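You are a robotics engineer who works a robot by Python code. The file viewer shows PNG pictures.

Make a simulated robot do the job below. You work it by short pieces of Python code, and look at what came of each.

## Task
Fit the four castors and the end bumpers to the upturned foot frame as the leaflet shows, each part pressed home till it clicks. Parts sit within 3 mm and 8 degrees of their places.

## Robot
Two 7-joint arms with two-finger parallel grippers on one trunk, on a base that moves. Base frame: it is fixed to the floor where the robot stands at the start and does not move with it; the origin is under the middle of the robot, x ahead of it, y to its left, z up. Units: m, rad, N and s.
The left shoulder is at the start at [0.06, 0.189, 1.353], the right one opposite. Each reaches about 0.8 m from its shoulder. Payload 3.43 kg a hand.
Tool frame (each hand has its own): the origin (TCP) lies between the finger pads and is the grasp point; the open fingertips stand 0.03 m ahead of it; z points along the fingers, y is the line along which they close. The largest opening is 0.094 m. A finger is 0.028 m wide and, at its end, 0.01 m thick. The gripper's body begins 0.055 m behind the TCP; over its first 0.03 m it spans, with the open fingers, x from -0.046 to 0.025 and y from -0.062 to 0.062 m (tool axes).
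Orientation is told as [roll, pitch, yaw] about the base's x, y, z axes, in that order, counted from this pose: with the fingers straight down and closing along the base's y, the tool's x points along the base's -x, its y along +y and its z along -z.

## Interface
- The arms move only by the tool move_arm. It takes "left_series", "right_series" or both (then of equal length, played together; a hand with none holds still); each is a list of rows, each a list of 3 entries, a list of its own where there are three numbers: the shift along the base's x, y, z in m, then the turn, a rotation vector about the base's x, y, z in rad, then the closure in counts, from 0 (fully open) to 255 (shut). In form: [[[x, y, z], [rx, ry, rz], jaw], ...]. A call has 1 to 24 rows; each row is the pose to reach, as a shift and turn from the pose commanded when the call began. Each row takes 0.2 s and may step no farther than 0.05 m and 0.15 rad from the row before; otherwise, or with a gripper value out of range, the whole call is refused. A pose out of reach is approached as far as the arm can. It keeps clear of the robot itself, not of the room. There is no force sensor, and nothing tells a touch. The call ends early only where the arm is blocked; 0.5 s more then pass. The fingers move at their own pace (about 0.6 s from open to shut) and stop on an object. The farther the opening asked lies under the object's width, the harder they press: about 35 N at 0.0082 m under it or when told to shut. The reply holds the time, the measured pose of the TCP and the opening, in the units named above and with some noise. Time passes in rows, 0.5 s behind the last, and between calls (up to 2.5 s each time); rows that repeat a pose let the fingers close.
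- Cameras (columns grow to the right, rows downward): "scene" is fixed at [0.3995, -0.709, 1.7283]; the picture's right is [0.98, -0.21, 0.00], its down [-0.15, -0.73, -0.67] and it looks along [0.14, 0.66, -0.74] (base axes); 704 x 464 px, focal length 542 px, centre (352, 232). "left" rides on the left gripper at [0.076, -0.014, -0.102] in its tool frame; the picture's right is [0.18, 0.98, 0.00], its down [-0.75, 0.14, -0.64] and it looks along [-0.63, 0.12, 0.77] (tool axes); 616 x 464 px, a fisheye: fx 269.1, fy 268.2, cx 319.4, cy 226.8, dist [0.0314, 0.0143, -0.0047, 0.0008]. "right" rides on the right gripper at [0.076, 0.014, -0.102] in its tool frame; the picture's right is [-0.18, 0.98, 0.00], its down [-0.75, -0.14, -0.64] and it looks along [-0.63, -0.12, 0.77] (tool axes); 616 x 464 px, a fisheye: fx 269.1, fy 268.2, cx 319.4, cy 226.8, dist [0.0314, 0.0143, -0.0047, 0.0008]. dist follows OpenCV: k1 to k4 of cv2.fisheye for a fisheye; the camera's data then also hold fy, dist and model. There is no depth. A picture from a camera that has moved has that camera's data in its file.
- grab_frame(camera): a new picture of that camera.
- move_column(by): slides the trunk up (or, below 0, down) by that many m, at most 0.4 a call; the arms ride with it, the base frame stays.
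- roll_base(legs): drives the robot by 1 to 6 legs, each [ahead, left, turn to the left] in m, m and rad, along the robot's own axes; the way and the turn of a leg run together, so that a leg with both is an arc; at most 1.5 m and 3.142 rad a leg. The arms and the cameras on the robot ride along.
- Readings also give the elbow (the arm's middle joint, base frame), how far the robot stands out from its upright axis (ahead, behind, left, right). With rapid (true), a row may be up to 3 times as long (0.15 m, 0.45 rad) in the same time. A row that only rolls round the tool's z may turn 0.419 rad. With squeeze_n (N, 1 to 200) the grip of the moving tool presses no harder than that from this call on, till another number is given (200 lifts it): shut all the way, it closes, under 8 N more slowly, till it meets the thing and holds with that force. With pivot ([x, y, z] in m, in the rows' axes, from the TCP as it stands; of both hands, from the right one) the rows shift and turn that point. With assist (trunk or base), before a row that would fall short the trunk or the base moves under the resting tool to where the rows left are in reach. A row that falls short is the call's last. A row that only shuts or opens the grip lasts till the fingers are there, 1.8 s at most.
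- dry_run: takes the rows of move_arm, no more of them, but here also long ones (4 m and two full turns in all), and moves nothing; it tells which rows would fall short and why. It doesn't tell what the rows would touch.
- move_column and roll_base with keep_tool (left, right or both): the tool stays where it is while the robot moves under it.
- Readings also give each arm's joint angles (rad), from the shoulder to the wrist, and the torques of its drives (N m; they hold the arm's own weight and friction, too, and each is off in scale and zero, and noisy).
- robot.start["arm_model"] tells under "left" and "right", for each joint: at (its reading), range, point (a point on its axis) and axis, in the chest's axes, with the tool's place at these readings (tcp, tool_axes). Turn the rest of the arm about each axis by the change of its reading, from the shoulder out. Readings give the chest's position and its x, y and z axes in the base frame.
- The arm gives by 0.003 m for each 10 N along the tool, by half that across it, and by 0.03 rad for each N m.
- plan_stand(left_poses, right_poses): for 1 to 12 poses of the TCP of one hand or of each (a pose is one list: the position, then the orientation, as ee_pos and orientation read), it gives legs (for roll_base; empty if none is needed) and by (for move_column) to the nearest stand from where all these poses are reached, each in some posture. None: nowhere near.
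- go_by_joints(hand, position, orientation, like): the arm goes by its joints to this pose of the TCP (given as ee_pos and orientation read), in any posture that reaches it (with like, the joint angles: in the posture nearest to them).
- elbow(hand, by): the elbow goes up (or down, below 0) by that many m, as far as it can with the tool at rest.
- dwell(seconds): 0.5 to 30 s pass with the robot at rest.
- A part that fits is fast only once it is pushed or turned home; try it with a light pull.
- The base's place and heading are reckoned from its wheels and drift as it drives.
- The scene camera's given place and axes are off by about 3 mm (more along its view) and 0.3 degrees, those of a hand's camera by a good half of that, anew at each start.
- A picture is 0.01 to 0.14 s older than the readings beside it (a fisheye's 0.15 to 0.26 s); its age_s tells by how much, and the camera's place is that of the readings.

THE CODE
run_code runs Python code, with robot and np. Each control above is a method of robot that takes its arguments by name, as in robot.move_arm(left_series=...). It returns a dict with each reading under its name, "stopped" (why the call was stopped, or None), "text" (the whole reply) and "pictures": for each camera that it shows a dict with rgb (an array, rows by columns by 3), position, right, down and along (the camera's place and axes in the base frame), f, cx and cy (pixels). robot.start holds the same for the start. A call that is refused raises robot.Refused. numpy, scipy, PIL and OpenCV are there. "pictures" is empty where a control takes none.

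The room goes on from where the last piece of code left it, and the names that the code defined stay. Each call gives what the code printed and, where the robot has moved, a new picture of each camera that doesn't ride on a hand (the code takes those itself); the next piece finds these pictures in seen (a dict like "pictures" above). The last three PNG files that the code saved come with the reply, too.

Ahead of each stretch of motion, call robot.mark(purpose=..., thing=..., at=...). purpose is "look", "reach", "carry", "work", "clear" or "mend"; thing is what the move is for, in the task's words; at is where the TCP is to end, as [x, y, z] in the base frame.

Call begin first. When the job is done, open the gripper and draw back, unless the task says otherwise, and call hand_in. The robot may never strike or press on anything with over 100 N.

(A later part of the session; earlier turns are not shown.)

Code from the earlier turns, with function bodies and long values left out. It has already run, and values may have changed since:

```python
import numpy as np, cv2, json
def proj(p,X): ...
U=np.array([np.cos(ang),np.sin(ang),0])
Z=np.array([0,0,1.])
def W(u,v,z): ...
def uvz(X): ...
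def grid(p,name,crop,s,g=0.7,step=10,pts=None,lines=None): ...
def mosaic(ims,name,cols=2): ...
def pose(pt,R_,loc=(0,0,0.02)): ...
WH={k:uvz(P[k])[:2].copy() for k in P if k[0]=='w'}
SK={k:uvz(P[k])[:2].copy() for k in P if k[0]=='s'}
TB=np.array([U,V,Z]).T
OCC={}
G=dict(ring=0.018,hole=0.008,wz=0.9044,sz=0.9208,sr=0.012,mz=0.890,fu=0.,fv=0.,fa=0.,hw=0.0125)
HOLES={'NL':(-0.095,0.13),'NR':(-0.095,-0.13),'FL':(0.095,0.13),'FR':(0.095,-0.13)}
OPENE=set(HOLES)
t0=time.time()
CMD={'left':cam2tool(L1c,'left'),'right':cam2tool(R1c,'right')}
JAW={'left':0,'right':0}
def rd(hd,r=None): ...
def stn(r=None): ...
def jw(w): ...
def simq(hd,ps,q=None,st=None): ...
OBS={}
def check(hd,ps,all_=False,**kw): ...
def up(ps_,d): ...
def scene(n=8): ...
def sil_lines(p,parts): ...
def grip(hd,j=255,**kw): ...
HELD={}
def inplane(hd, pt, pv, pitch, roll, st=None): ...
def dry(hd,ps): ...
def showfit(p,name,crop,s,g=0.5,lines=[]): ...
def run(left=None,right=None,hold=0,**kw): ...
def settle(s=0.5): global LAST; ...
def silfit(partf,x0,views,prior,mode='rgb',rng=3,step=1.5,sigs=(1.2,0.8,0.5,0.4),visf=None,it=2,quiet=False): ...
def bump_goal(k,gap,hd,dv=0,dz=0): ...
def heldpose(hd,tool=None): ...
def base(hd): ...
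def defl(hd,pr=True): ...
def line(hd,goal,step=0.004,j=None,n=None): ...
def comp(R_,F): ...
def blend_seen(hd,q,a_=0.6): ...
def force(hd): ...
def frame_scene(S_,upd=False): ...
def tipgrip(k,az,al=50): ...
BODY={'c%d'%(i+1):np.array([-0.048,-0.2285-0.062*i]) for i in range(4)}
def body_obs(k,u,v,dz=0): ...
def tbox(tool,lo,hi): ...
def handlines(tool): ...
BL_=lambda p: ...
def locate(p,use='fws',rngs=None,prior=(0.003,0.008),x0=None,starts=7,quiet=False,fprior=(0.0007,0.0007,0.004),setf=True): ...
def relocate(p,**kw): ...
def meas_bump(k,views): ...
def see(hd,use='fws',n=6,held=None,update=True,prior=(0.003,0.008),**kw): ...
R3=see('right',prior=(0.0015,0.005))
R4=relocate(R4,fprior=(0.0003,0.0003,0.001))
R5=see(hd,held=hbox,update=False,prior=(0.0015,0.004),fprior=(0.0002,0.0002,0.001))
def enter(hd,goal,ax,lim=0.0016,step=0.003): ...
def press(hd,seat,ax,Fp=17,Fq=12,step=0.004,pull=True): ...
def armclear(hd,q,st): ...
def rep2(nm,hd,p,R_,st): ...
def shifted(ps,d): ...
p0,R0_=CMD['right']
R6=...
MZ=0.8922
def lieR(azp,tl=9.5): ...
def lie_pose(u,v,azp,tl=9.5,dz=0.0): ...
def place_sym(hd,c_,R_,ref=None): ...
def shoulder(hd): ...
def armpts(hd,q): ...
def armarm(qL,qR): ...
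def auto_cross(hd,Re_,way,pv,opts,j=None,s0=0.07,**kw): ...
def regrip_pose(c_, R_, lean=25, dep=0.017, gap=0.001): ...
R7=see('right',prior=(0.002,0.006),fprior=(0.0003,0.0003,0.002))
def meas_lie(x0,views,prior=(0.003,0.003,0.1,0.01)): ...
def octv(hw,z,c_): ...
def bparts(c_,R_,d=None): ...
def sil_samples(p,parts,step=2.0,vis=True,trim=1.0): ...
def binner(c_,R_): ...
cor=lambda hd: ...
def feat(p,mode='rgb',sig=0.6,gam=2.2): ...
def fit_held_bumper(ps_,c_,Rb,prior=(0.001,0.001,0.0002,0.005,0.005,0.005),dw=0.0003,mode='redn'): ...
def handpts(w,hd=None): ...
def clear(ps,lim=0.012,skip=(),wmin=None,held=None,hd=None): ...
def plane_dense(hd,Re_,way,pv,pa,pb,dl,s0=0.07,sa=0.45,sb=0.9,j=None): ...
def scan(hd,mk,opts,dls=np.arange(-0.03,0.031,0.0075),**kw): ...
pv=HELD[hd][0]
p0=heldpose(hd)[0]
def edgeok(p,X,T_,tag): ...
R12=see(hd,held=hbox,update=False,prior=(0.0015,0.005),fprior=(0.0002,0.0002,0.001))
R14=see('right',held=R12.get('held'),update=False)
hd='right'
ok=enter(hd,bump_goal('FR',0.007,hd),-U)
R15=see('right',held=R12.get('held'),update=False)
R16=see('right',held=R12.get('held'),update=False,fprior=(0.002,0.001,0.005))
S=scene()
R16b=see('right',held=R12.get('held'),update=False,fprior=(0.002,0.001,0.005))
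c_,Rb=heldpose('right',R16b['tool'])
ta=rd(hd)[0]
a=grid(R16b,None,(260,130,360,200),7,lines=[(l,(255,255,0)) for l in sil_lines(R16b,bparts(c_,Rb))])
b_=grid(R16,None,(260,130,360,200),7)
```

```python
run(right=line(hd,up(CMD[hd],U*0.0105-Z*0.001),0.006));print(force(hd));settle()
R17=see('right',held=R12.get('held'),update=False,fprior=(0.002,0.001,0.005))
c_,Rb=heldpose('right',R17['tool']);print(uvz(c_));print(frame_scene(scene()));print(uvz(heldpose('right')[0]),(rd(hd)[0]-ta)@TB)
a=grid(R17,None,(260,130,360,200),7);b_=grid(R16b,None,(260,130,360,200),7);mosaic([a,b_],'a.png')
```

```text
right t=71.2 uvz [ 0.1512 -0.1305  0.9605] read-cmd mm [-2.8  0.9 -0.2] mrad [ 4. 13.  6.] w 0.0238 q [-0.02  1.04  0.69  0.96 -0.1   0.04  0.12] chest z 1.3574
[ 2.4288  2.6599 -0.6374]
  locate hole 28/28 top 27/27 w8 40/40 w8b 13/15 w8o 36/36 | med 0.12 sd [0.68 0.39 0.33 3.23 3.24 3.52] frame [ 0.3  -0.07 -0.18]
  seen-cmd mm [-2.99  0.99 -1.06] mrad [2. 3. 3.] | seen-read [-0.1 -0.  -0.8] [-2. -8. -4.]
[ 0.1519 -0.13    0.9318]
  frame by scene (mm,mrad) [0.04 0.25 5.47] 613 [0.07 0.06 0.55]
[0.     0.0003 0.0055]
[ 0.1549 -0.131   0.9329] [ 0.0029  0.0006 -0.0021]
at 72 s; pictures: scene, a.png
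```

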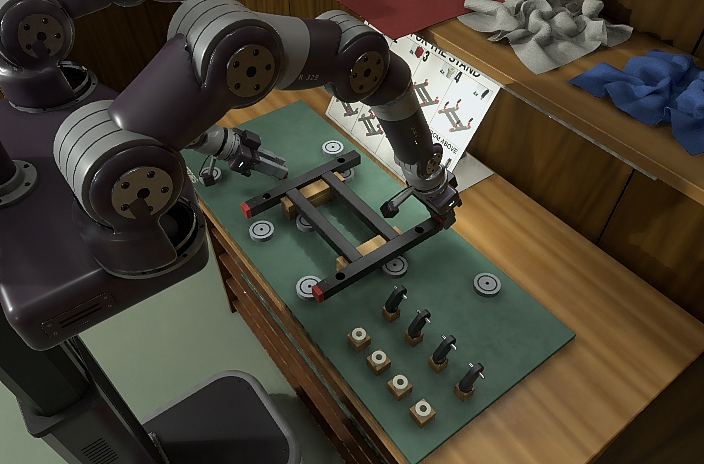

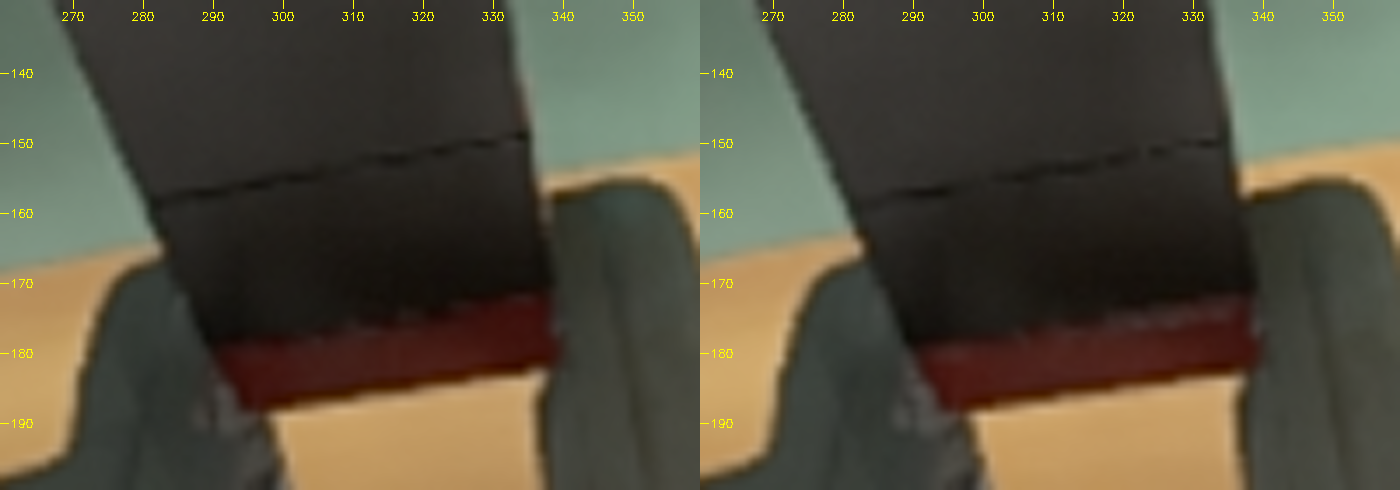

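```python
def crop_at(p,X,half=(60,45)):
    q=proj(p,X);return (int(max(0,q[0]-half[0])),int(max(0,q[1]-half[1])),int(q[0]+half[0]),int(q[1]+half[1]))
pics={k:v for k,v in globals().items() if isinstance(v,dict) and 'rgb' in v and 'position' in v}
for k,p in pics.items():
    X=W(*SK['s1'],0.915);d=X-p['position'];q=proj(p,X);X2=W(*BODY['c1'],0.94);q2=proj(p,X2)
    print(k,uvz(p['position']),'s1 dist %.3f'%np.linalg.norm(d),np.round(q),'c1 %.3f'%np.linalg.norm(X2-p['position']),np.round(q2))
```

```text
S [-0.4315 -0.6268  1.7233] s1 dist 0.948 [358. 335.] c1 0.959 [394. 301.]
sp [-0.432  -0.6281  1.7283] s1 dist 0.953 [358. 335.] c1 0.964 [393. 301.]
L [-0.1631  0.1839  1.2783] s1 dist 0.555 [ 94. 152.] c1 0.546 [112. 196.]
R [-0.4402 -0.296   1.2971] s1 dist 0.496 [450. 183.] c1 0.535 [470. 221.]
S0 [-0.432  -0.6281  1.7283] s1 dist 0.953 [358. 335.] c1 0.964 [393. 301.]
L0 [-0.1631  0.1839  1.2783] s1 dist 0.555 [ 94. 152.] c1 0.546 [112. 196.]
R0 [-0.4402 -0.296   1.2971] s1 dist 0.496 [450. 183.] c1 0.535 [470. 221.]
Sc [-0.4315 -0.6268  1.7233] s1 dist 0.948 [358. 335.] c1 0.959 [394. 301.]
Lc [-0.1631  0.1845  1.2767] s1 dist 0.555 [ 94. 153.] c1 0.545 [111. 196.]
Rc [-0.4402 -0.2969  1.3016] s1 dist 0.500 [450. 181.] c1 0.538 [469. 219.]
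p [-0.1517  0.2522  0.9397] s1 dist 0.488 [-54. 155.] c1 0.492 [ -2. 183.]
q [-0.4377  0.1392 -0.1003] s1 dist 1.125 [279. -91.] c1 1.170 [ 296. -105.]
Lt [-0.4388  0.137  -0.1032] s1 dist 1.127 [279. -91.] c1 1.172 [ 296. -105.]
Rt_ [-0.4256  0.165  -0.1031] s1 dist 1.133 [223. -62.] c1 1.177 [232. -81.]
L1 [-0.246   0.1965  1.2767] s1 dist 0.575 [ 58. 104.] c1 0.577 [ 61. 152.]
R1 [-0.2899 -0.3562  1.298 ] s1 dist 0.432 [416. 136.] c1 0.451 [423. 188.]
L0c [-0.1646  0.1846  1.2745] s1 dist 0.553 [ 92. 153.] c1 0.544 [111. 197.]
R0c [-0.445  -0.2973  1.3005] s1 dist 0.502 [448. 182.] c1 0.541 [468. 219.]
L1c [-0.2452  0.1899  1.2754] s1 dist 0.569 [ 59. 105.] c1 0.571 [ 62. 154.]
R1c [-0.2982 -0.3655  1.3002] s1 dist 0.440 [419. 138.] c1 0.460 [426. 190.]
L2 [-0.1625  0.2046  1.1013] s1 dist 0.478 [-2. 10.] c1 0.476 [-48.  66.]
S2 [-0.4319 -0.6268  1.7235] s1 dist 0.948 [359. 335.] c1 0.959 [394. 301.]
L3 [-0.1353  0.188   1.0918] s1 dist 0.458 [513. -74.] c1 0.452 [ 467. -129.]
L4 [-0.1257  0.1748  1.0676] s1 dist 0.437 [526. -75.] c1 0.430 [ 479. -135.]
L3n [-0.1353  0.1878  1.091 ] s1 dist 0.458 [512. -74.] c1 0.451 [ 467. -129.]
L4b [-0.1246  0.1751  1.068 ] s1 dist 0.437 [526. -75.] c1 0.430 [ 479. -134.]
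L4c [-0.1244  0.173   1.0653] s1 dist 0.435 [529. -75.] c1 0.427 [ 481. -135.]
L5 [-0.1231  0.1731  1.0639] s1 dist 0.434 [529. -75.] c1 0.427 [ 482. -136.]
_ [-0.4377  0.1392 -0.1003] s1 dist 1.125 [279. -91.] c1 1.170 [ 296. -105.]
L6 [-0.3208  0.1175  0.9625] s1 dist 0.403 [-10. 112.] c1 0.441 [ 40. 142.]
R2 [-0.1037 -0.174   1.0976] s1 dist 0.194 [292. 256.] c1 0.176 [413. 285.]
R3 [-0.1113 -0.1682  1.0675] s1 dist 0.167 [291. 281.] c1 0.155 [433. 314.]
q3 [-0.4377  0.1392 -0.1003] s1 dist 1.125 [279. -91.] c1 1.170 [ 296. -105.]
L7 [-0.3213  0.1188  0.9602] s1 dist 0.404 [ -7. 118.] c1 0.442 [ 43. 146.]
L8 [-0.3151  0.1176  0.9293] s1 dist 0.398 [-19. 145.] c1 0.437 [ 34. 170.]
L9 [-0.3008  0.118   0.9309] s1 dist 0.392 [-28. 143.] c1 0.429 [ 27. 169.]
S3 [-0.4315 -0.6268  1.7233] s1 dist 0.948 [358. 335.] c1 0.959 [394. 301.]
S4 [-0.4315 -0.6268  1.7233] s1 dist 0.948 [358. 335.] c1 0.959 [394. 301.]
L10 [-0.3019  0.1168  0.9301] s1 dist 0.392 [-28. 142.] c1 0.429 [ 27. 168.]
D [-0.4315 -0.6268  1.7233] s1 dist 0.948 [358. 335.] c1 0.959 [394. 301.]
L11 [-0.2644  0.2696  0.9661] s1 dist 0.524 [ 25. 152.] c1 0.544 [ 67. 176.]
S5 [-0.4315 -0.6268  1.7233] s1 dist 0.948 [358. 335.] c1 0.959 [394. 301.]
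L12 [-0.2486  0.2631  0.9401] s1 dist 0.512 [ 15. 167.] c1 0.531 [ 59. 191.]
R4 [-0.3243 -0.1127  0.9539] s1 dist 0.233 [188. 159.] c1 0.300 [238. 183.]
S6 [-0.4315 -0.6268  1.7233] s1 dist 0.948 [358. 335.] c1 0.959 [394. 301.]
R5 [-0.3187 -0.1174  0.9262] s1 dist 0.222 [191. 194.] c1 0.293 [241. 211.]
S7 [-0.4315 -0.6268  1.7233] s1 dist 0.948 [358. 335.] c1 0.959 [394. 301.]
S8 [-0.4315 -0.6268  1.7233] s1 dist 0.948 [358. 335.] c1 0.959 [394. 301.]
S9 [-0.4315 -0.6268  1.7233] s1 dist 0.948 [358. 335.] c1 0.959 [394. 301.]
L13 [-0.2132  0.2363  1.0545] s1 dist 0.498 [ 17. 124.] c1 0.506 [ 56. 161.]
R6 [-0.1974 -0.1138  1.0757] s1 dist 0.212 [187.  96.] c1 0.232 [257. 174.]
L14 [-0.1396  0.0053  1.0596] s1 dist 0.280 [ 24. 246.] c1 0.278 [ 50. 347.]
L15 [-0.1403  0.0038  1.0542] s1 dist 0.276 [ 20. 249.] c1 0.275 [ 47. 352.]
R7 [-0.1975 -0.1149  1.0759] s1 dist 0.212 [188.  96.] c1 0.232 [258. 174.]
L16 [-0.1649  0.2608  0.9687] s1 dist 0.500 [-38. 134.] c1 0.504 [ 10. 163.]
R8 [-0.2326  0.0675  1.0243] s1 dist 0.337 [120. 227.] c1 0.359 [179. 261.]
S10 [-0.4315 -0.6268  1.7233] s1 dist 0.948 [358. 335.] c1 0.959 [394. 301.]
R9 [-0.2215  0.0588  0.9945] s1 dist 0.317 [110. 264.] c1 0.340 [174. 301.]
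R10 [-0.2211  0.0592  0.995 ] s1 dist 0.318 [108. 263.] c1 0.340 [171. 301.]
L17 [-0.1517  0.2522  0.9397] s1 dist 0.488 [-54. 155.] c1 0.492 [ -2. 183.]
R11 [ 0.0537 -0.1176  1.0348] s1 dist 0.249 [-135. -261.] c1 0.178 [-113. -135.]
S11 [-0.4315 -0.6268  1.7233] s1 dist 0.948 [358. 335.] c1 0.959 [394. 301.]
R12 [ 0.0478 -0.1166  1.0212] s1 dist 0.238 [-159. -252.] c1 0.168 [-140. -111.]
S12 [-0.4315 -0.6268  1.7233] s1 dist 0.948 [358. 335.] c1 0.959 [394. 301.]
R13 [ 0.0476 -0.117   1.021 ] s1 dist 0.238 [-161. -253.] c1 0.168 [-141. -112.]
R14 [ 0.0479 -0.1166  1.0225] s1 dist 0.239 [-157. -248.] c1 0.169 [-137. -110.]
R15 [ 0.0429 -0.1175  1.0227] s1 dist 0.235 [-150. -243.] c1 0.166 [-128. -103.]
R16 [ 0.0361 -0.118   1.022 ] s1 dist 0.229 [-147. -238.] c1 0.161 [-122.  -93.]
R16b [ 0.0358 -0.1179  1.0213] s1 dist 0.229 [-150. -239.] c1 0.161 [-123.  -93.]
R17 [ 0.038  -0.1169  1.0227] s1 dist 0.232 [-147. -235.] c1 0.163 [-123.  -93.]
at 72 s; pictures: none, as the robot has not moved
```

```python
grid(R5,'a.png',(120,130,290,240),8,g=0.8);grid(R3,'b.png',(200,230,520,464),4,g=0.8);grid(R7,'c.png',(90,50,320,230),6,g=0.8);
```

```text
at 72 s; pictures: a.png, b.png, c.png
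```

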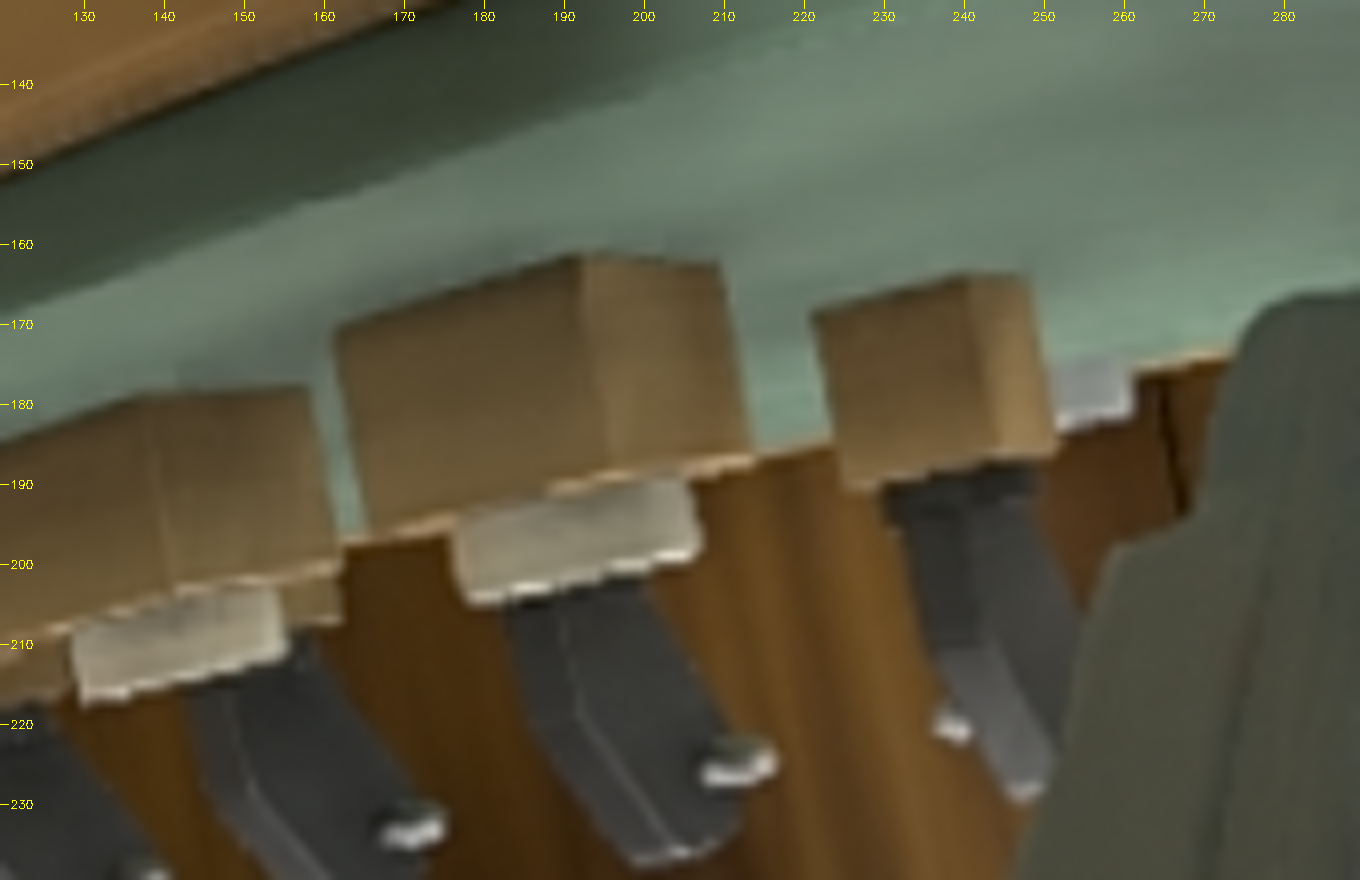

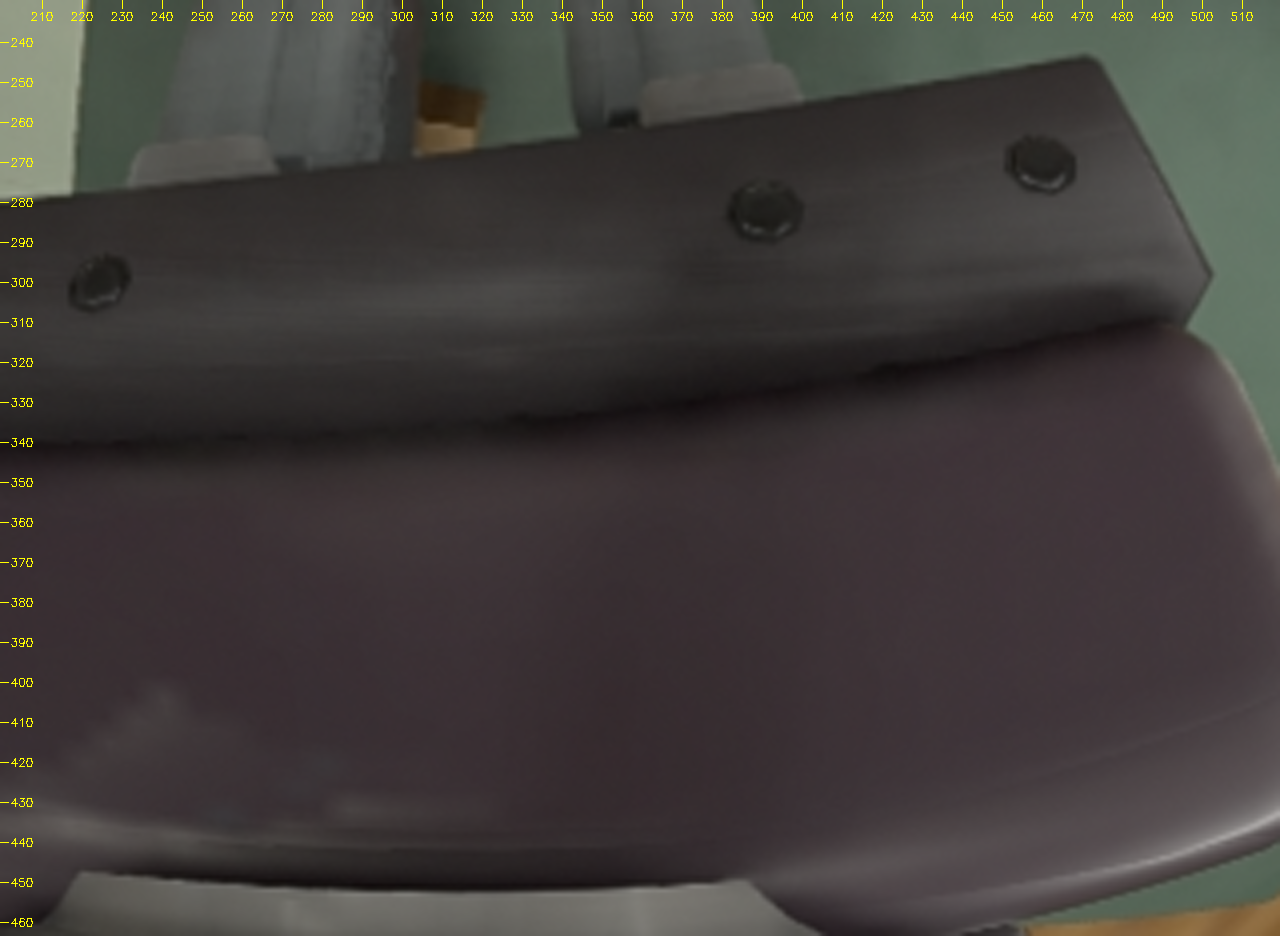

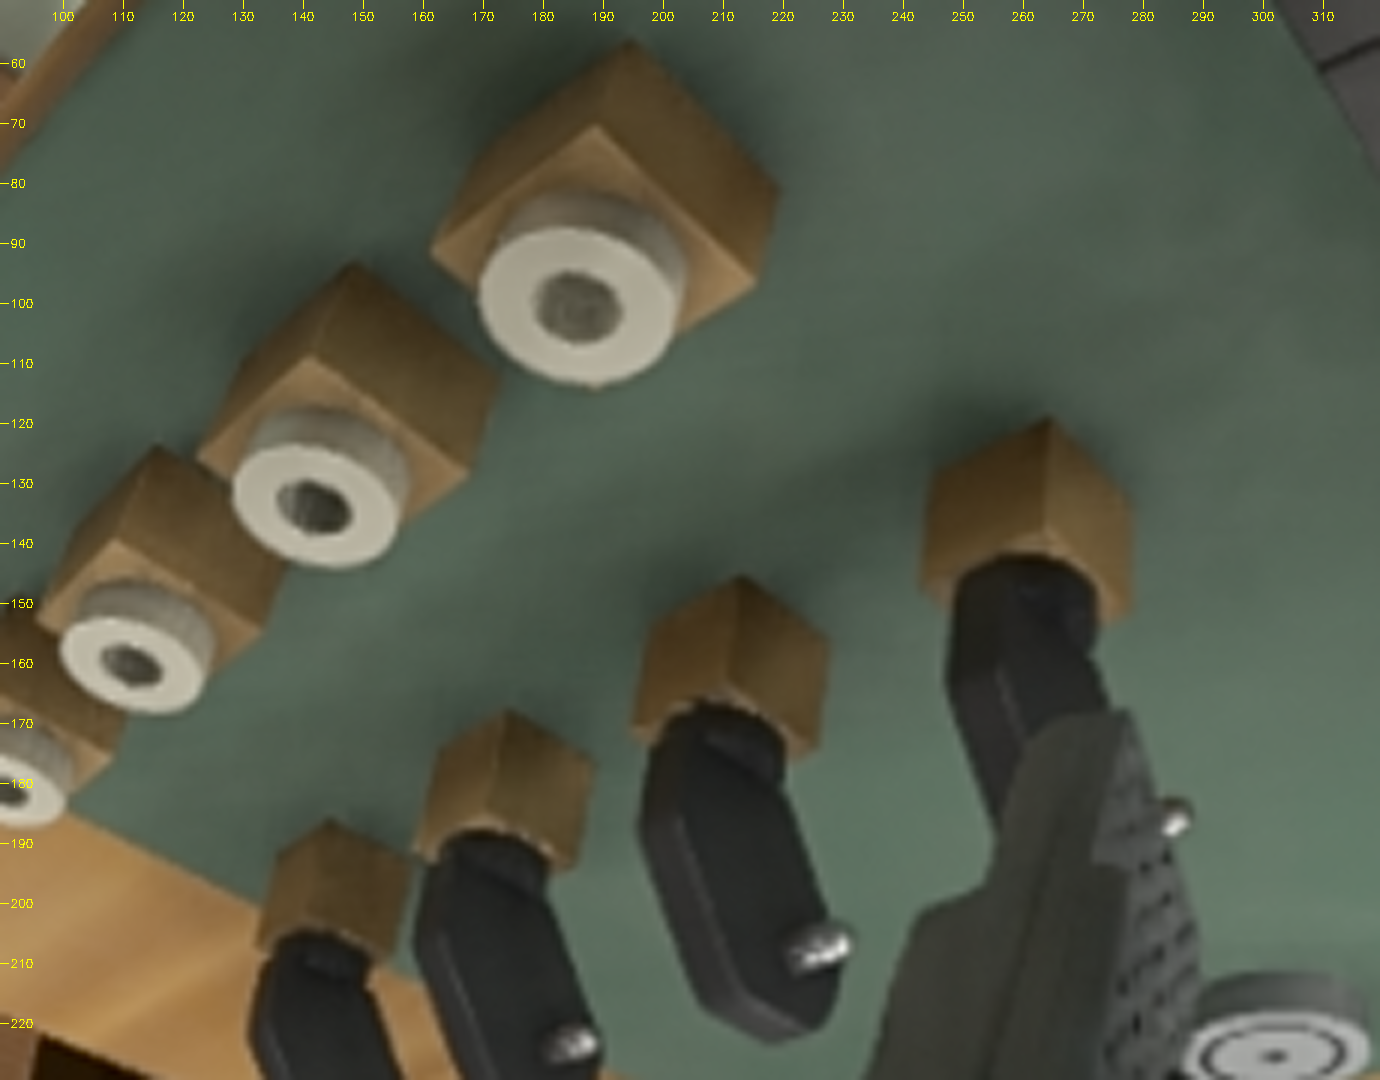

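```python
def cyl(c_,ax,r,z0,z1,n=24):
    ax=np.asarray(ax,float);e1=np.cross(ax,[0.3,0.5,0.1]);e1/=np.linalg.norm(e1);e2=np.cross(ax,e1);t=np.arange(n)*2*np.pi/n
    ring=r*(np.cos(t)[:,None]*e1+np.sin(t)[:,None]*e2);return np.r_[ring+c_+ax*z0,ring+c_+ax*z1]
def boxv(u0,u1,v0,v1,z0,z1): return np.array([W(a,b,c) for a in(u0,u1) for b in(v0,v1) for c in(z0,z1)])
def sparts(x,i):
    out=[]
    for k in('s1','s2'):
        u,v=SK[k]+x[:2];out+=[cyl(W(u,v,0),Z,x[2],x[4],x[3]),boxv(u-x[5],u+x[5],v-x[5],v+x[5],MZ,x[4])]
    return out
y=silfit(sparts,[0,0,0.012,0.921,0.913,0.015],[R5,R7,R6,R4],[0.001,0.001,0.0005,0.001,0.002,0.001],rng=4);print(y)
a=grid(R5,None,(120,140,230,230),6,lines=sil_lines(R5,sparts(y,0)));b_=grid(R7,None,(115,55,225,145),6,lines=sil_lines(R7,sparts(y,0)));mosaic([a,b_],'a.png')
st=stn()
for k in HOLES:
    for t in (0,10,15):
        pt=W(*HOLES[k],0.947);R_=inplane('right',pt,np.array([0,0,0.03]),t,0);rep2('%s %d'%(k,t),'right',*pose(pt,R_,(0,0,0.03)),st)
for k in ('s1','s4'):
    for t in (0,10,15):
        pt=W(*SK[k],0.915);R_=inplane('right',pt,np.array([0,0,0.03]),t,0);rep2('%s %d'%(k,t),'right',*pose(pt,R_,(0,0,0.03)),st)
```

```text
  sil 586/665 med 0.20 sd [0.04 0.04 0.06 0.06 0.06 0.02]
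[0.     0.0001 0.0119 0.9212 0.9132 0.0145]
  NL 0 r  | +1 ph 142..170 mg 0.74 w(-0.0 0.2 0.0)
  NL 10 r  | +1 ph 152..170 mg 0.69 w(-2.2 0.0 2.2) | -1 ph 170..177 mg 0.98 w(0.0 -0.0 -0.0)
  NL 15 r  | +1 ph 157..165 mg 0.36 w(-2.2 0.0 2.2) | -1 ph 165..182 mg 0.95 w(0.0 -0.2 -0.0)
  NR 0 r  | +1 ph 167..180 mg 0.49 w(-0.0 0.0 0.0) | -1 ph 180..192 mg 0.84 w(0.0 -0.1 -0.0)
  NR 10 r  | -1 ph 175..202 mg 0.75 w(0.0 -0.4 -0.0)
  NR 15 r  | -1 ph 180..207 mg 0.69 w(0.0 -0.6 -0.0)
  FL 0 r  | +1 ph 125..132 mg 0.13 w(-0.0 0.8 0.0) cloth 21..33
  FL 10 r  | +1 ph 127..145 mg 0.52 w(-0.0 0.4 0.0) cloth 30..56
  FL 15 r  | +1 ph 130..150 mg 0.66 w(-0.0 0.3 0.0) cloth 40..68
  FR 0 r  | +1 ph 130..152 mg 0.48 w(-0.0 0.5 0.0) cloth 34..60
  FR 10 r  | +1 ph 135..162 mg 0.79 w(-0.0 0.2 0.0)
  FR 15 r  | +1 ph 137..162 mg 0.92 w(-0.0 0.0 0.0) | -1 ph 165..167 mg 0.79 w(0.2 -0.0 -0.2)
  s1 0 r  | +1 ph 172..177 mg 0.23 w(0.0 0.0 -0.0) | -1 ph 180..197 mg 0.82 w(-0.0 -0.2 0.0)
  s1 10 r  | -1 ph 180..207 mg 0.74 w(-0.0 -0.5 0.0)
  s1 15 r  | -1 ph 185..212 mg 0.75 w(-0.0 -0.7 0.0)
  s4 0 r  | +1 ph 152..177 mg 0.87 w(0.0 0.1 -0.0)
  s4 10 r  | +1 ph 162..170 mg 0.26 w(0.0 0.0 -0.0) | -1 ph 170..187 mg 0.94 w(-0.0 -0.2 0.0)
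  s4 15 r  | +1 ph 165..165 mg 0.00 w(2.7 0.0 -2.7) | -1 ph 165..192 mg 0.92 w(-0.0 -0.4 0.0)
at 72 s; pictures: a.png
```

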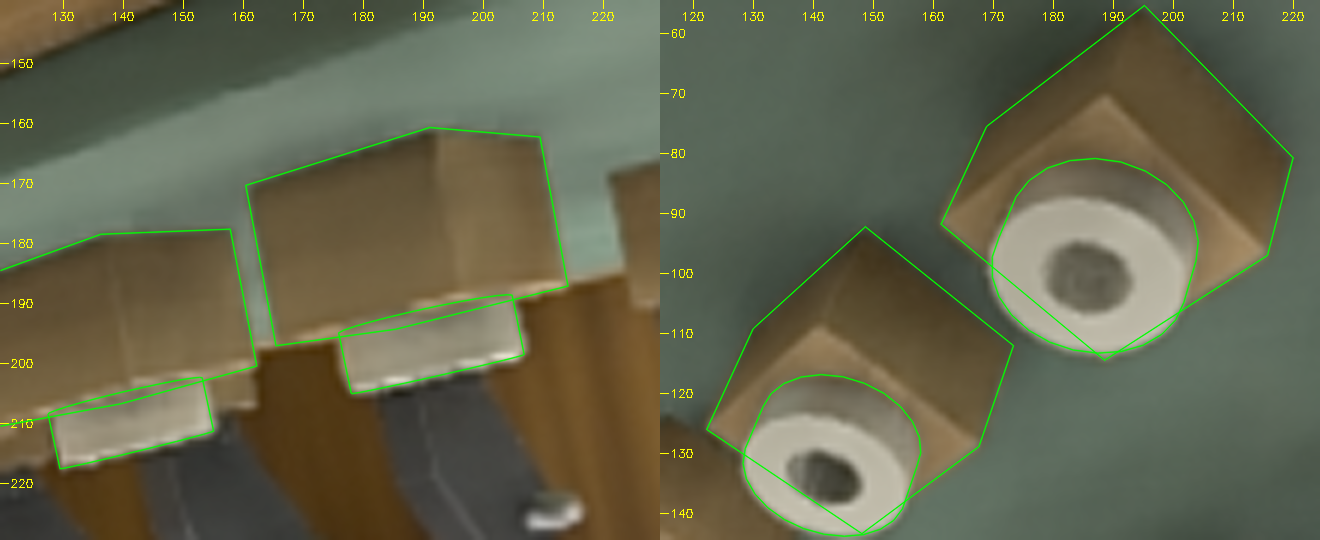

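```python
G['sz']=0.9211;G['sr']=0.0119;SZB=0.9132
def obstacles():
    O={k:('box',*v) for k,v in OCC.items()};O['mat']=('box',[-0.198,-0.6,0.85],[0.45,0.6,0.8905]);O['shelf']=('box',[0.155,-1,1.27],[0.5,1,1.36])
    for k in WH: O[k]=('cyl',[*WH[k],0.8975],2,0.025,0.007)
    for i in range(4): O['sh%d'%(i+1)]=('box',[-0.1446,-0.2492-0.055*i,0.89],[-0.1156,-0.2202-0.055*i,SZB])
    for k in SK: O[k]=('cyl',[*SK[k],0.9172],2,0.012,0.004)
    O.update(OBS);return O
def sockgrip(c2,zb,t,hd='right',xo=None,gap=0.001,roll=0):
    # tool pose: flange centre c2 (base xyz, z ignored), flange bottom zb, forward tilt t in the arm's plane
    xo=np.sign(t)*min(0.005,abs(t)*0.0007) if xo is None else xo
    pt=np.array([c2[0],c2[1],zb+gap+abs(np.sin(np.radians(t)))*(0.014-abs(xo))]);pv=np.array([xo,0,0.03])
    R_=inplane(hd,pt,pv,t,roll);return pose(pt,R_,pv)
st=stn()
for u in (-0.01,-0.04,-0.07,-0.1):
  for v in (0.22,):
    sh=uvz(shoulder('left'));az=np.arctan2(v-sh[1],u-sh[0])+np.pi
    g=place_sym('left',*lie_pose(u,v,az,16));rep2('lie %.2f az%.0f'%(u,np.degrees(az)),'left',*g,st);print(np.round(g[1].T@TB,2).tolist(),clear([(*g,jw(0.024))],hd='left'))
    g=regrip_pose(*lie_pose(u,v,az,0),25,0.017,0.0012);rep2('   regrip','left',*g,st);print(clear([(*g,jw(0.036))],hd='left'))
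print(sh)
```

```text
lie -0.01 az178 l  | +1 ph 150..155 mg 0.11 w(0.0 0.9 -0.0) cloth 19..34
[[-0.91, 0.04, 0.41], [0.04, 1.0, -0.0], [-0.41, 0.02, -0.91]] {'fing-mat': (6.9, 0)}
     regrip l  | -1 ph 170..195 mg 0.93 w(-0.0 -0.6 0.0)
{'fing-mat': (7.0, 0)}
  lie -0.04 az178 l  | +1 ph 150..162 mg 0.24 w(0.0 0.7 -0.0) cloth 25..60
[[-0.91, 0.04, 0.41], [0.04, 1.0, -0.0], [-0.4, 0.02, -0.91]] {'fing-mat': (6.9, 0)}
     regrip l  | -1 ph 177..202 mg 0.89 w(-0.0 -0.7 0.0)
{'fing-mat': (7.0, 0)}
  lie -0.07 az177 l  | +1 ph 150..170 mg 0.37 w(0.0 0.6 -0.0) cloth 32..86
[[-0.91, 0.05, 0.41], [0.05, 1.0, -0.0], [-0.4, 0.02, -0.91]] {'fing-mat': (6.9, 0)}
     regrip l  | -1 ph 182..210 mg 0.81 w(-0.0 -0.8 0.0)
{'fing-mat': (7.0, 0)}
  lie -0.10 az177 l  | +1 ph 150..175 mg 0.46 w(0.0 0.5 -0.0)
[[-0.91, 0.05, 0.41], [0.05, 1.0, -0.0], [-0.4, 0.02, -0.91]] {'fing-mat': (6.9, 0)}
     regrip l  | -1 ph 190..215 mg 0.75 w(-0.0 -0.9 0.0)
{'fing-mat': (7.0, 0)}
[-0.3729  0.2344  1.3575]
at 72 s; pictures: none, as the robot has not moved
```

```python
LB=lie_pose(-0.065,0.222,np.radians(177.5),16,dz=0.0003);gL=place_sym('left',*LB);pvL=HELD['left'][0]
c0=heldpose('left')[0];print(uvz(c0),uvz(LB[0]))
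way=[(0.15,c0+Z*0.014),(0.5,(c0+LB[0])/2+Z*0.02),(0.85,LB[0]+Z*0.01),(1,LB[0])]
PL=auto_cross('left',gL[1],way,pvL,[(25,-5),(20,-10),(30,0)],s0=0.1)
hb=np.concatenate(bparts(*HELD['left']))
print(len(PL),clear(PL,held=hb,hd='left',wmin=0.024));check('left',PL,hd='left',wmin=0.024)
# right: to hover above s1
gS=sockgrip(W(*SK['s1'],0),SZB,10);hovS=up(gS,Z*0.03)
p0,R0_=CMD['right'];pv=np.array([0,0,0.03]);t0=p0+R0_@pv;te=hovS[0]+hovS[1]@pv
print(uvz(t0),uvz(te))
way=[(0.2,t0+Z*0.04+U*0.0),(0.45,W(0.06,-0.17,1.005)),(0.75,W(-0.08,-0.22,1.0)),(1,te)]
JAW['right']=jw(0.038)
PR=scan('right',lambda o,dl:plane_dense('right',hovS[1],way,pv,o[0],o[1],dl,s0=0.1,sa=0.35,sb=0.8),[(18,10),(12,10),(22,12)],vend=0.005)
print(len(PR),clear(PR,hd='right'));check('right',PR,hd='right')
JAW['right']=255
```

```text
[-0.0091  0.2169  0.9149] [-0.065   0.222   0.9075]
   25 -5 12 ..+++++..
   20 -10 12 ..++++...
   30 0 12 ...++++..
  use (1.7999999999999998, 25, -5, np.float64(0.0))
12 {'held-mat': (0.3, 11), 'fing-mat': (7.2, 11)}
Traceback (most recent call last):
  File "code100", line 6, in <module>
    print(len(PL),clear(PL,held=hb,hd='left',wmin=0.024));check('left',PL,hd='left',wmin=0.024)
                                                          ~~~~~^^^^^^^^^^^^^^^^^^^^^^^^^^^^^^^^
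TypeError: check() got multiple values for argument 'hd'
at 72 s; pictures: scene
```

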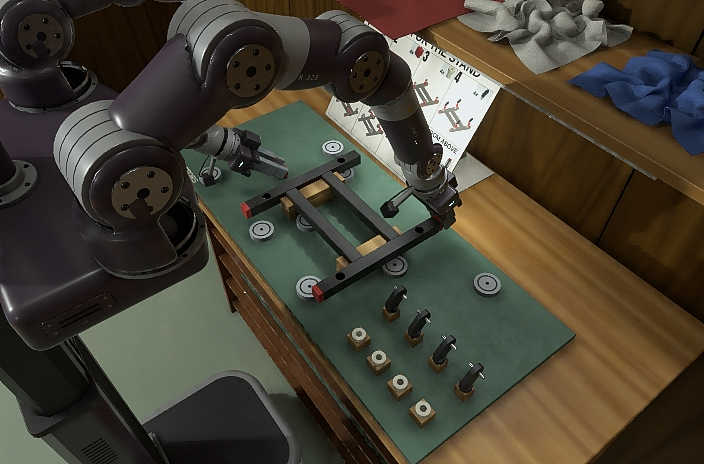

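```python
def check(hd,ps,all_=False,**kw):
    o=simq(hd,ps);st=stn();cl={}
    for q,e,er in o:
        for k,v in armclear(hd,q,st).items(): cl[k]=min(cl.get(k,1),round(float(v),3))
    if all_:
        for q,e,er in o: print('   ',np.round(q,2),round(e,4),round(er,3))
    c_=clear(ps,hd=hd,**kw);d=dry(hd,ps)
    print(hd,'rows',len(ps),'q_end',np.round(o[-1][0],2),'maxerr %.4f %.3f'%(max(k[1] for k in o),max(k[2] for k in o)),{k:v for k,v in cl.items() if v<0.07},c_,'|',d[:200])
    return d.startswith('every')
check('left',PL,wmin=0.024)
gS=sockgrip(W(*SK['s1'],0),SZB,10);hovS=up(gS,Z*0.03)
p0,R0_=CMD['right'];pv=np.array([0,0,0.03]);t0=p0+R0_@pv;te=hovS[0]+hovS[1]@pv
print(uvz(t0),uvz(te))
way=[(0.2,t0+Z*0.04+U*0.0),(0.45,W(0.06,-0.17,1.005)),(0.75,W(-0.08,-0.22,1.0)),(1,te)]
JAW['right']=jw(0.038)
PR=scan('right',lambda o,dl:plane_dense('right',hovS[1],way,pv,o[0],o[1],dl,s0=0.1,sa=0.35,sb=0.8),[(18,10),(12,10),(22,12)],vend=0.005)
OCC['bFR']=([0.14,-0.142,0.921],[0.15,-0.118,0.945])
check('right',PR)
JAW['right']=255
```

```text
left rows 12 q_end [-0.05  1.3   0.19  1.44 -0.    0.63 -0.  ] maxerr 0.0000 0.000 {'cloth': 0.033} {'fing-mat': (7.2, 11)} | every row is in reach
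[ 0.1664 -0.1314  0.9334] [-0.1254 -0.2364  0.9466]
   (18, 10) 12 .+++++++.
   (12, 10) 12 ..++++++.
   (22, 12) 12 +++++++++
  use ((18, 10), np.float64(0.0))
right rows 12 q_end [ 0.37  0.58  1.03  1.74 -0.   -0.38 -0.  ] maxerr 0.0000 0.001 {'shelf': 0.052, 'cloth': 0.042} {'fing-bFR': (7.0, 0)} | every row is in reach
at 72 s; pictures: scene
```

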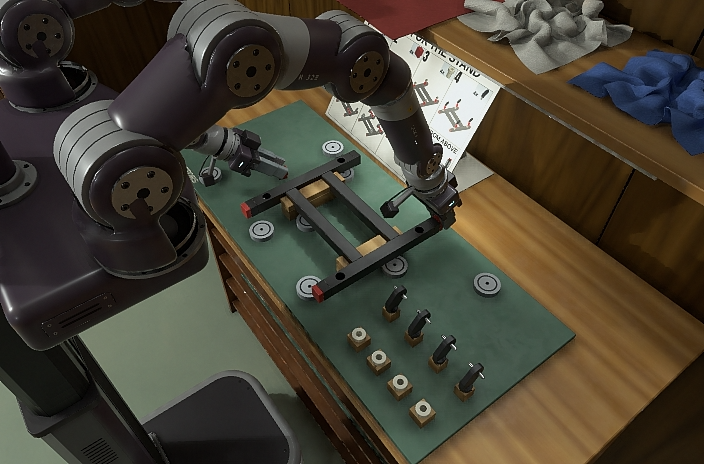

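```python
robot.mark(purpose='clear',thing='end bumper',at=CMD['right'][0].tolist())
grip('right',jw(0.038));HELD.pop('right');OPENE.discard('FR')
robot.mark(purpose='reach',thing='castor socket',at=gS[0].tolist())
run(right=PR);settle()
S=scene();fr=frame_scene(S);G['fu'],G['fv'],G['fa']=fr-np.array([0,-0.0002,0.0015])
R18=see('right')
showfit(R18,'a.png',(0,0,616,300),2,g=0.7);grid(S,'b.png',(330,190,480,300),7);
```

```text
right t=72.4 uvz [ 0.1545 -0.1296  0.9608] read-cmd mm [0.5 1.8 0.1] mrad [1. 7. 7.] w 0.0377 q [-0.02  1.04  0.71  0.92 -0.14  0.05  0.16] chest z 1.357
right t=75.2 uvz [-0.13   -0.2345  0.9786] read-cmd mm [0.3 0.1 2.4] mrad [2. 7. 1.] w 0.0377 q [ 0.37  0.47  1.16  1.66 -0.   -0.32  0.  ] chest z 1.358
  frame by scene (mm,mrad) [-0.01  0.21  5.29] 362 [0.11 0.07 0.72]
  locate bot 30/31 hole 28/28 s1 23/24 s2 8/8 s3 24/24 s4 24/24 top 61/62 w3 41/41 w3b 8/8 w3o 24/24 w7 14/14 w7b 10/10 w7o 10/10 xbot 27/27 xtop 66/69 | med 0.18 sd [0.13 0.12 0.09 0.65 1.13 0.63] frame [0.04 0.55 5.12]
  seen-cmd mm [-0.02  3.73  2.64] mrad [5. 4. 2.] | seen-read [-0.6  3.2  0.3] [ 1. -4. -0.]
at 76 s; pictures: scene, a.png, b.png
```

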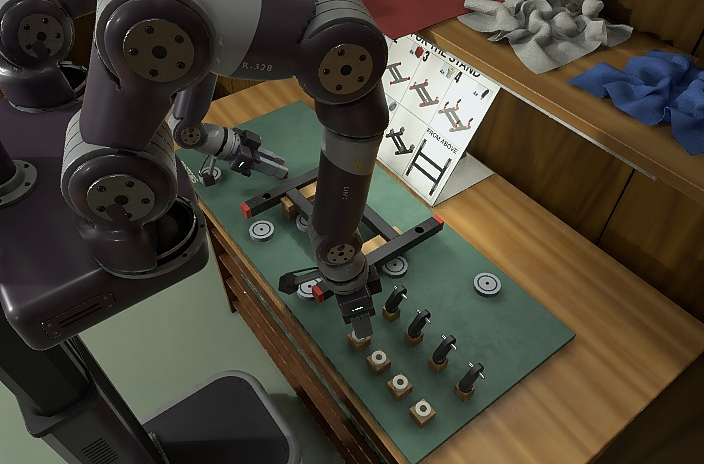

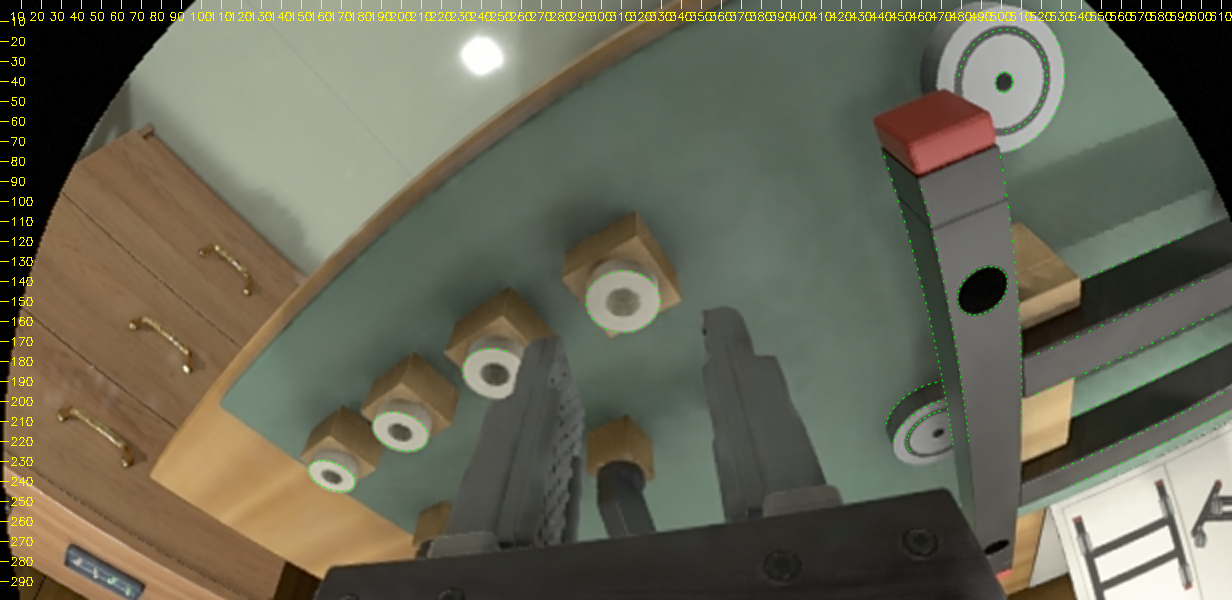

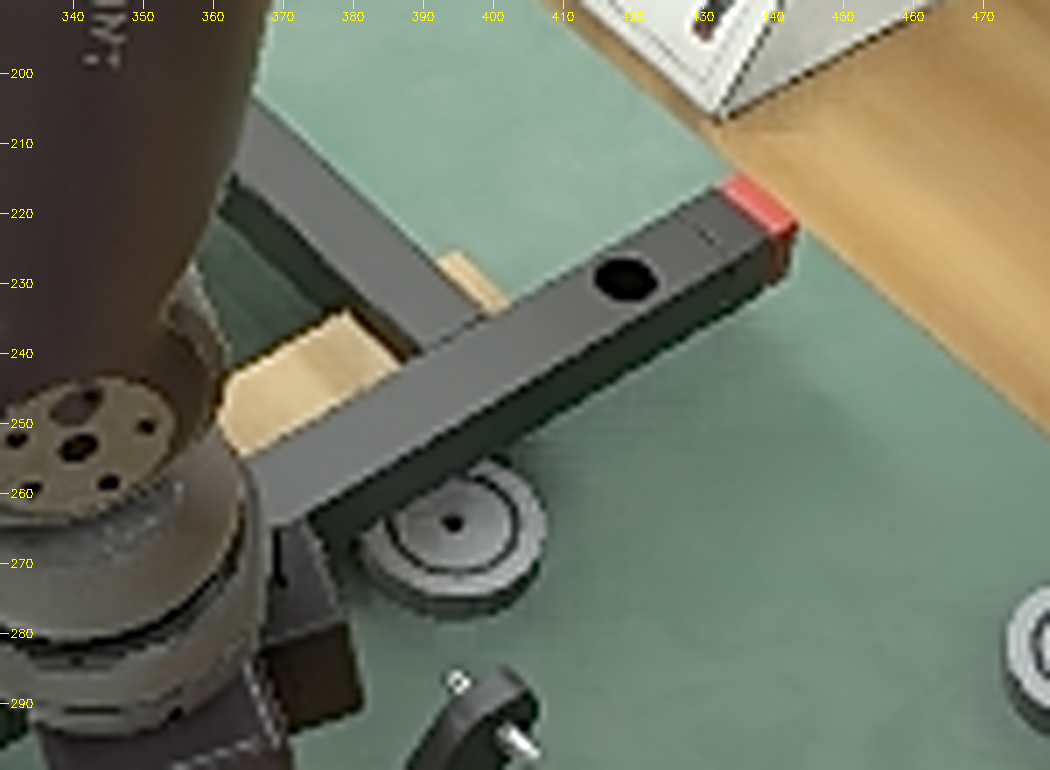

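```python
robot.mark(purpose='carry',thing='end bumper',at=gL[0].tolist())
if dry('left',PL).startswith('every'):
    run(left=PL[:-1]);settle()
    hb_t=np.concatenate(bparts(*HELD['left']));HB=[(hb_t.min(0)-0.002,hb_t.max(0)+0.002)]
    L18=see('left',held=HB)
    c_,Rb=heldpose('left');print(uvz(c_),uvz(LB[0]),'zmin',np.concatenate(bparts(c_,Rb))[:,2].min()-MZ)
    showfit(L18,'a.png',(0,0,616,300),2,g=0.7,lines=[(l,(255,255,0)) for l in sil_lines(L18,bparts(c_,Rb))])
```

```text
left t=79.1 uvz [-0.0539  0.2187  0.9336] read-cmd mm [-1.2 -2.5 -1.2] mrad [-0.  5.  7.] w 0.0237 q [-0.05  1.35  0.05  1.58  0.    0.55 -0.  ] chest z 1.358
  locate bot 27/27 hole 24/28 top 48/49 w1 52/52 w1o 19/20 w2 13/13 w2o 14/14 w5o 5/5 xbot 7/15 xtop 15/25 | med 0.11 sd [0.14 0.21 0.18 1.95 1.11 0.69] frame [0.13 0.02 4.68]
  seen-cmd mm [-0.6  -1.39 -2.3 ] mrad [3. 4. 5.] | seen-read [ 0.6  1.1 -1.3] [ 2. -1. -2.]
[-0.0656  0.2206  0.907 ] [-0.065   0.222   0.9075] zmin -0.0007163766778963687
at 80 s; pictures: scene, a.png
```

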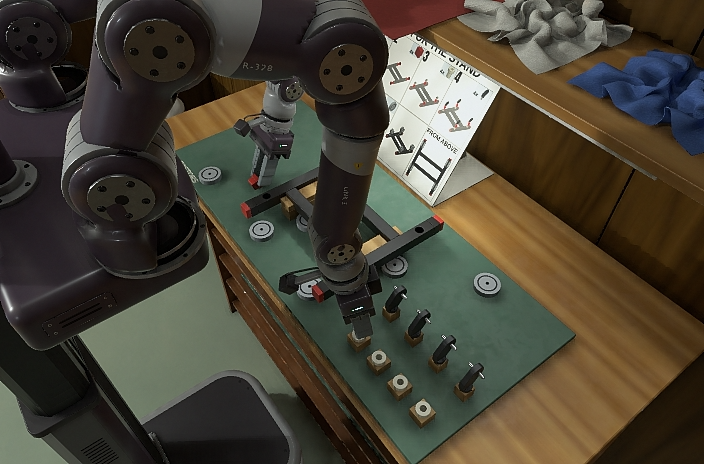

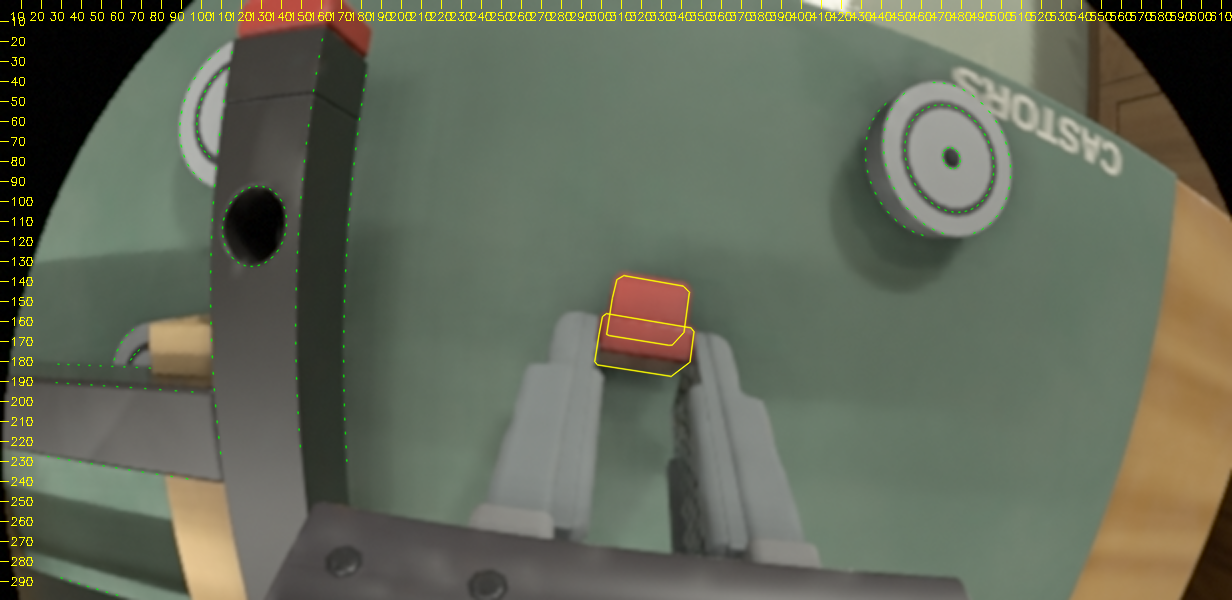

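```python
grip('left',jw(0.038));settle();HELD.pop('left')
L19=see('left')
yl=meas_lie([-0.066,0.2206,np.radians(177.5),0.02],[L19],prior=(0.004,0.003,0.1,0.01))
P_=bparts(*lie_pose(yl[0],yl[1],yl[2],np.degrees(yl[3])))
grid(L19,'a.png',(260,110,390,220),8,lines=sil_lines(L19,P_));
```

```text
left t=80.2 uvz [-0.0536  0.2189  0.934 ] read-cmd mm [-0.3 -0.9  1.6] mrad [-2.  1.  2.] w 0.0378 q [-0.05  1.35  0.04  1.58  0.    0.55 -0.  ] chest z 1.358
  locate bot 27/27 hole 23/28 top 47/49 w1 52/52 w1b 13/14 w1o 35/36 w2 13/13 w2o 14/14 w5o 4/4 xbot 7/15 xtop 14/24 | med 0.12 sd [0.12 0.19 0.18 1.8  1.11 0.67] frame [0.17 0.06 4.51]
  seen-cmd mm [0.17 0.27 0.24] mrad [ 0.  1. -0.] | seen-read [ 0.5  1.1 -1.3] [ 4. -2. -3.]
  sil 58/86 med 0.42 sd [0.09 0.08 6.29 9.61]
lying [-0.0663  0.2211] [180.2596   0.8445]
at 81 s; pictures: scene, a.png
```

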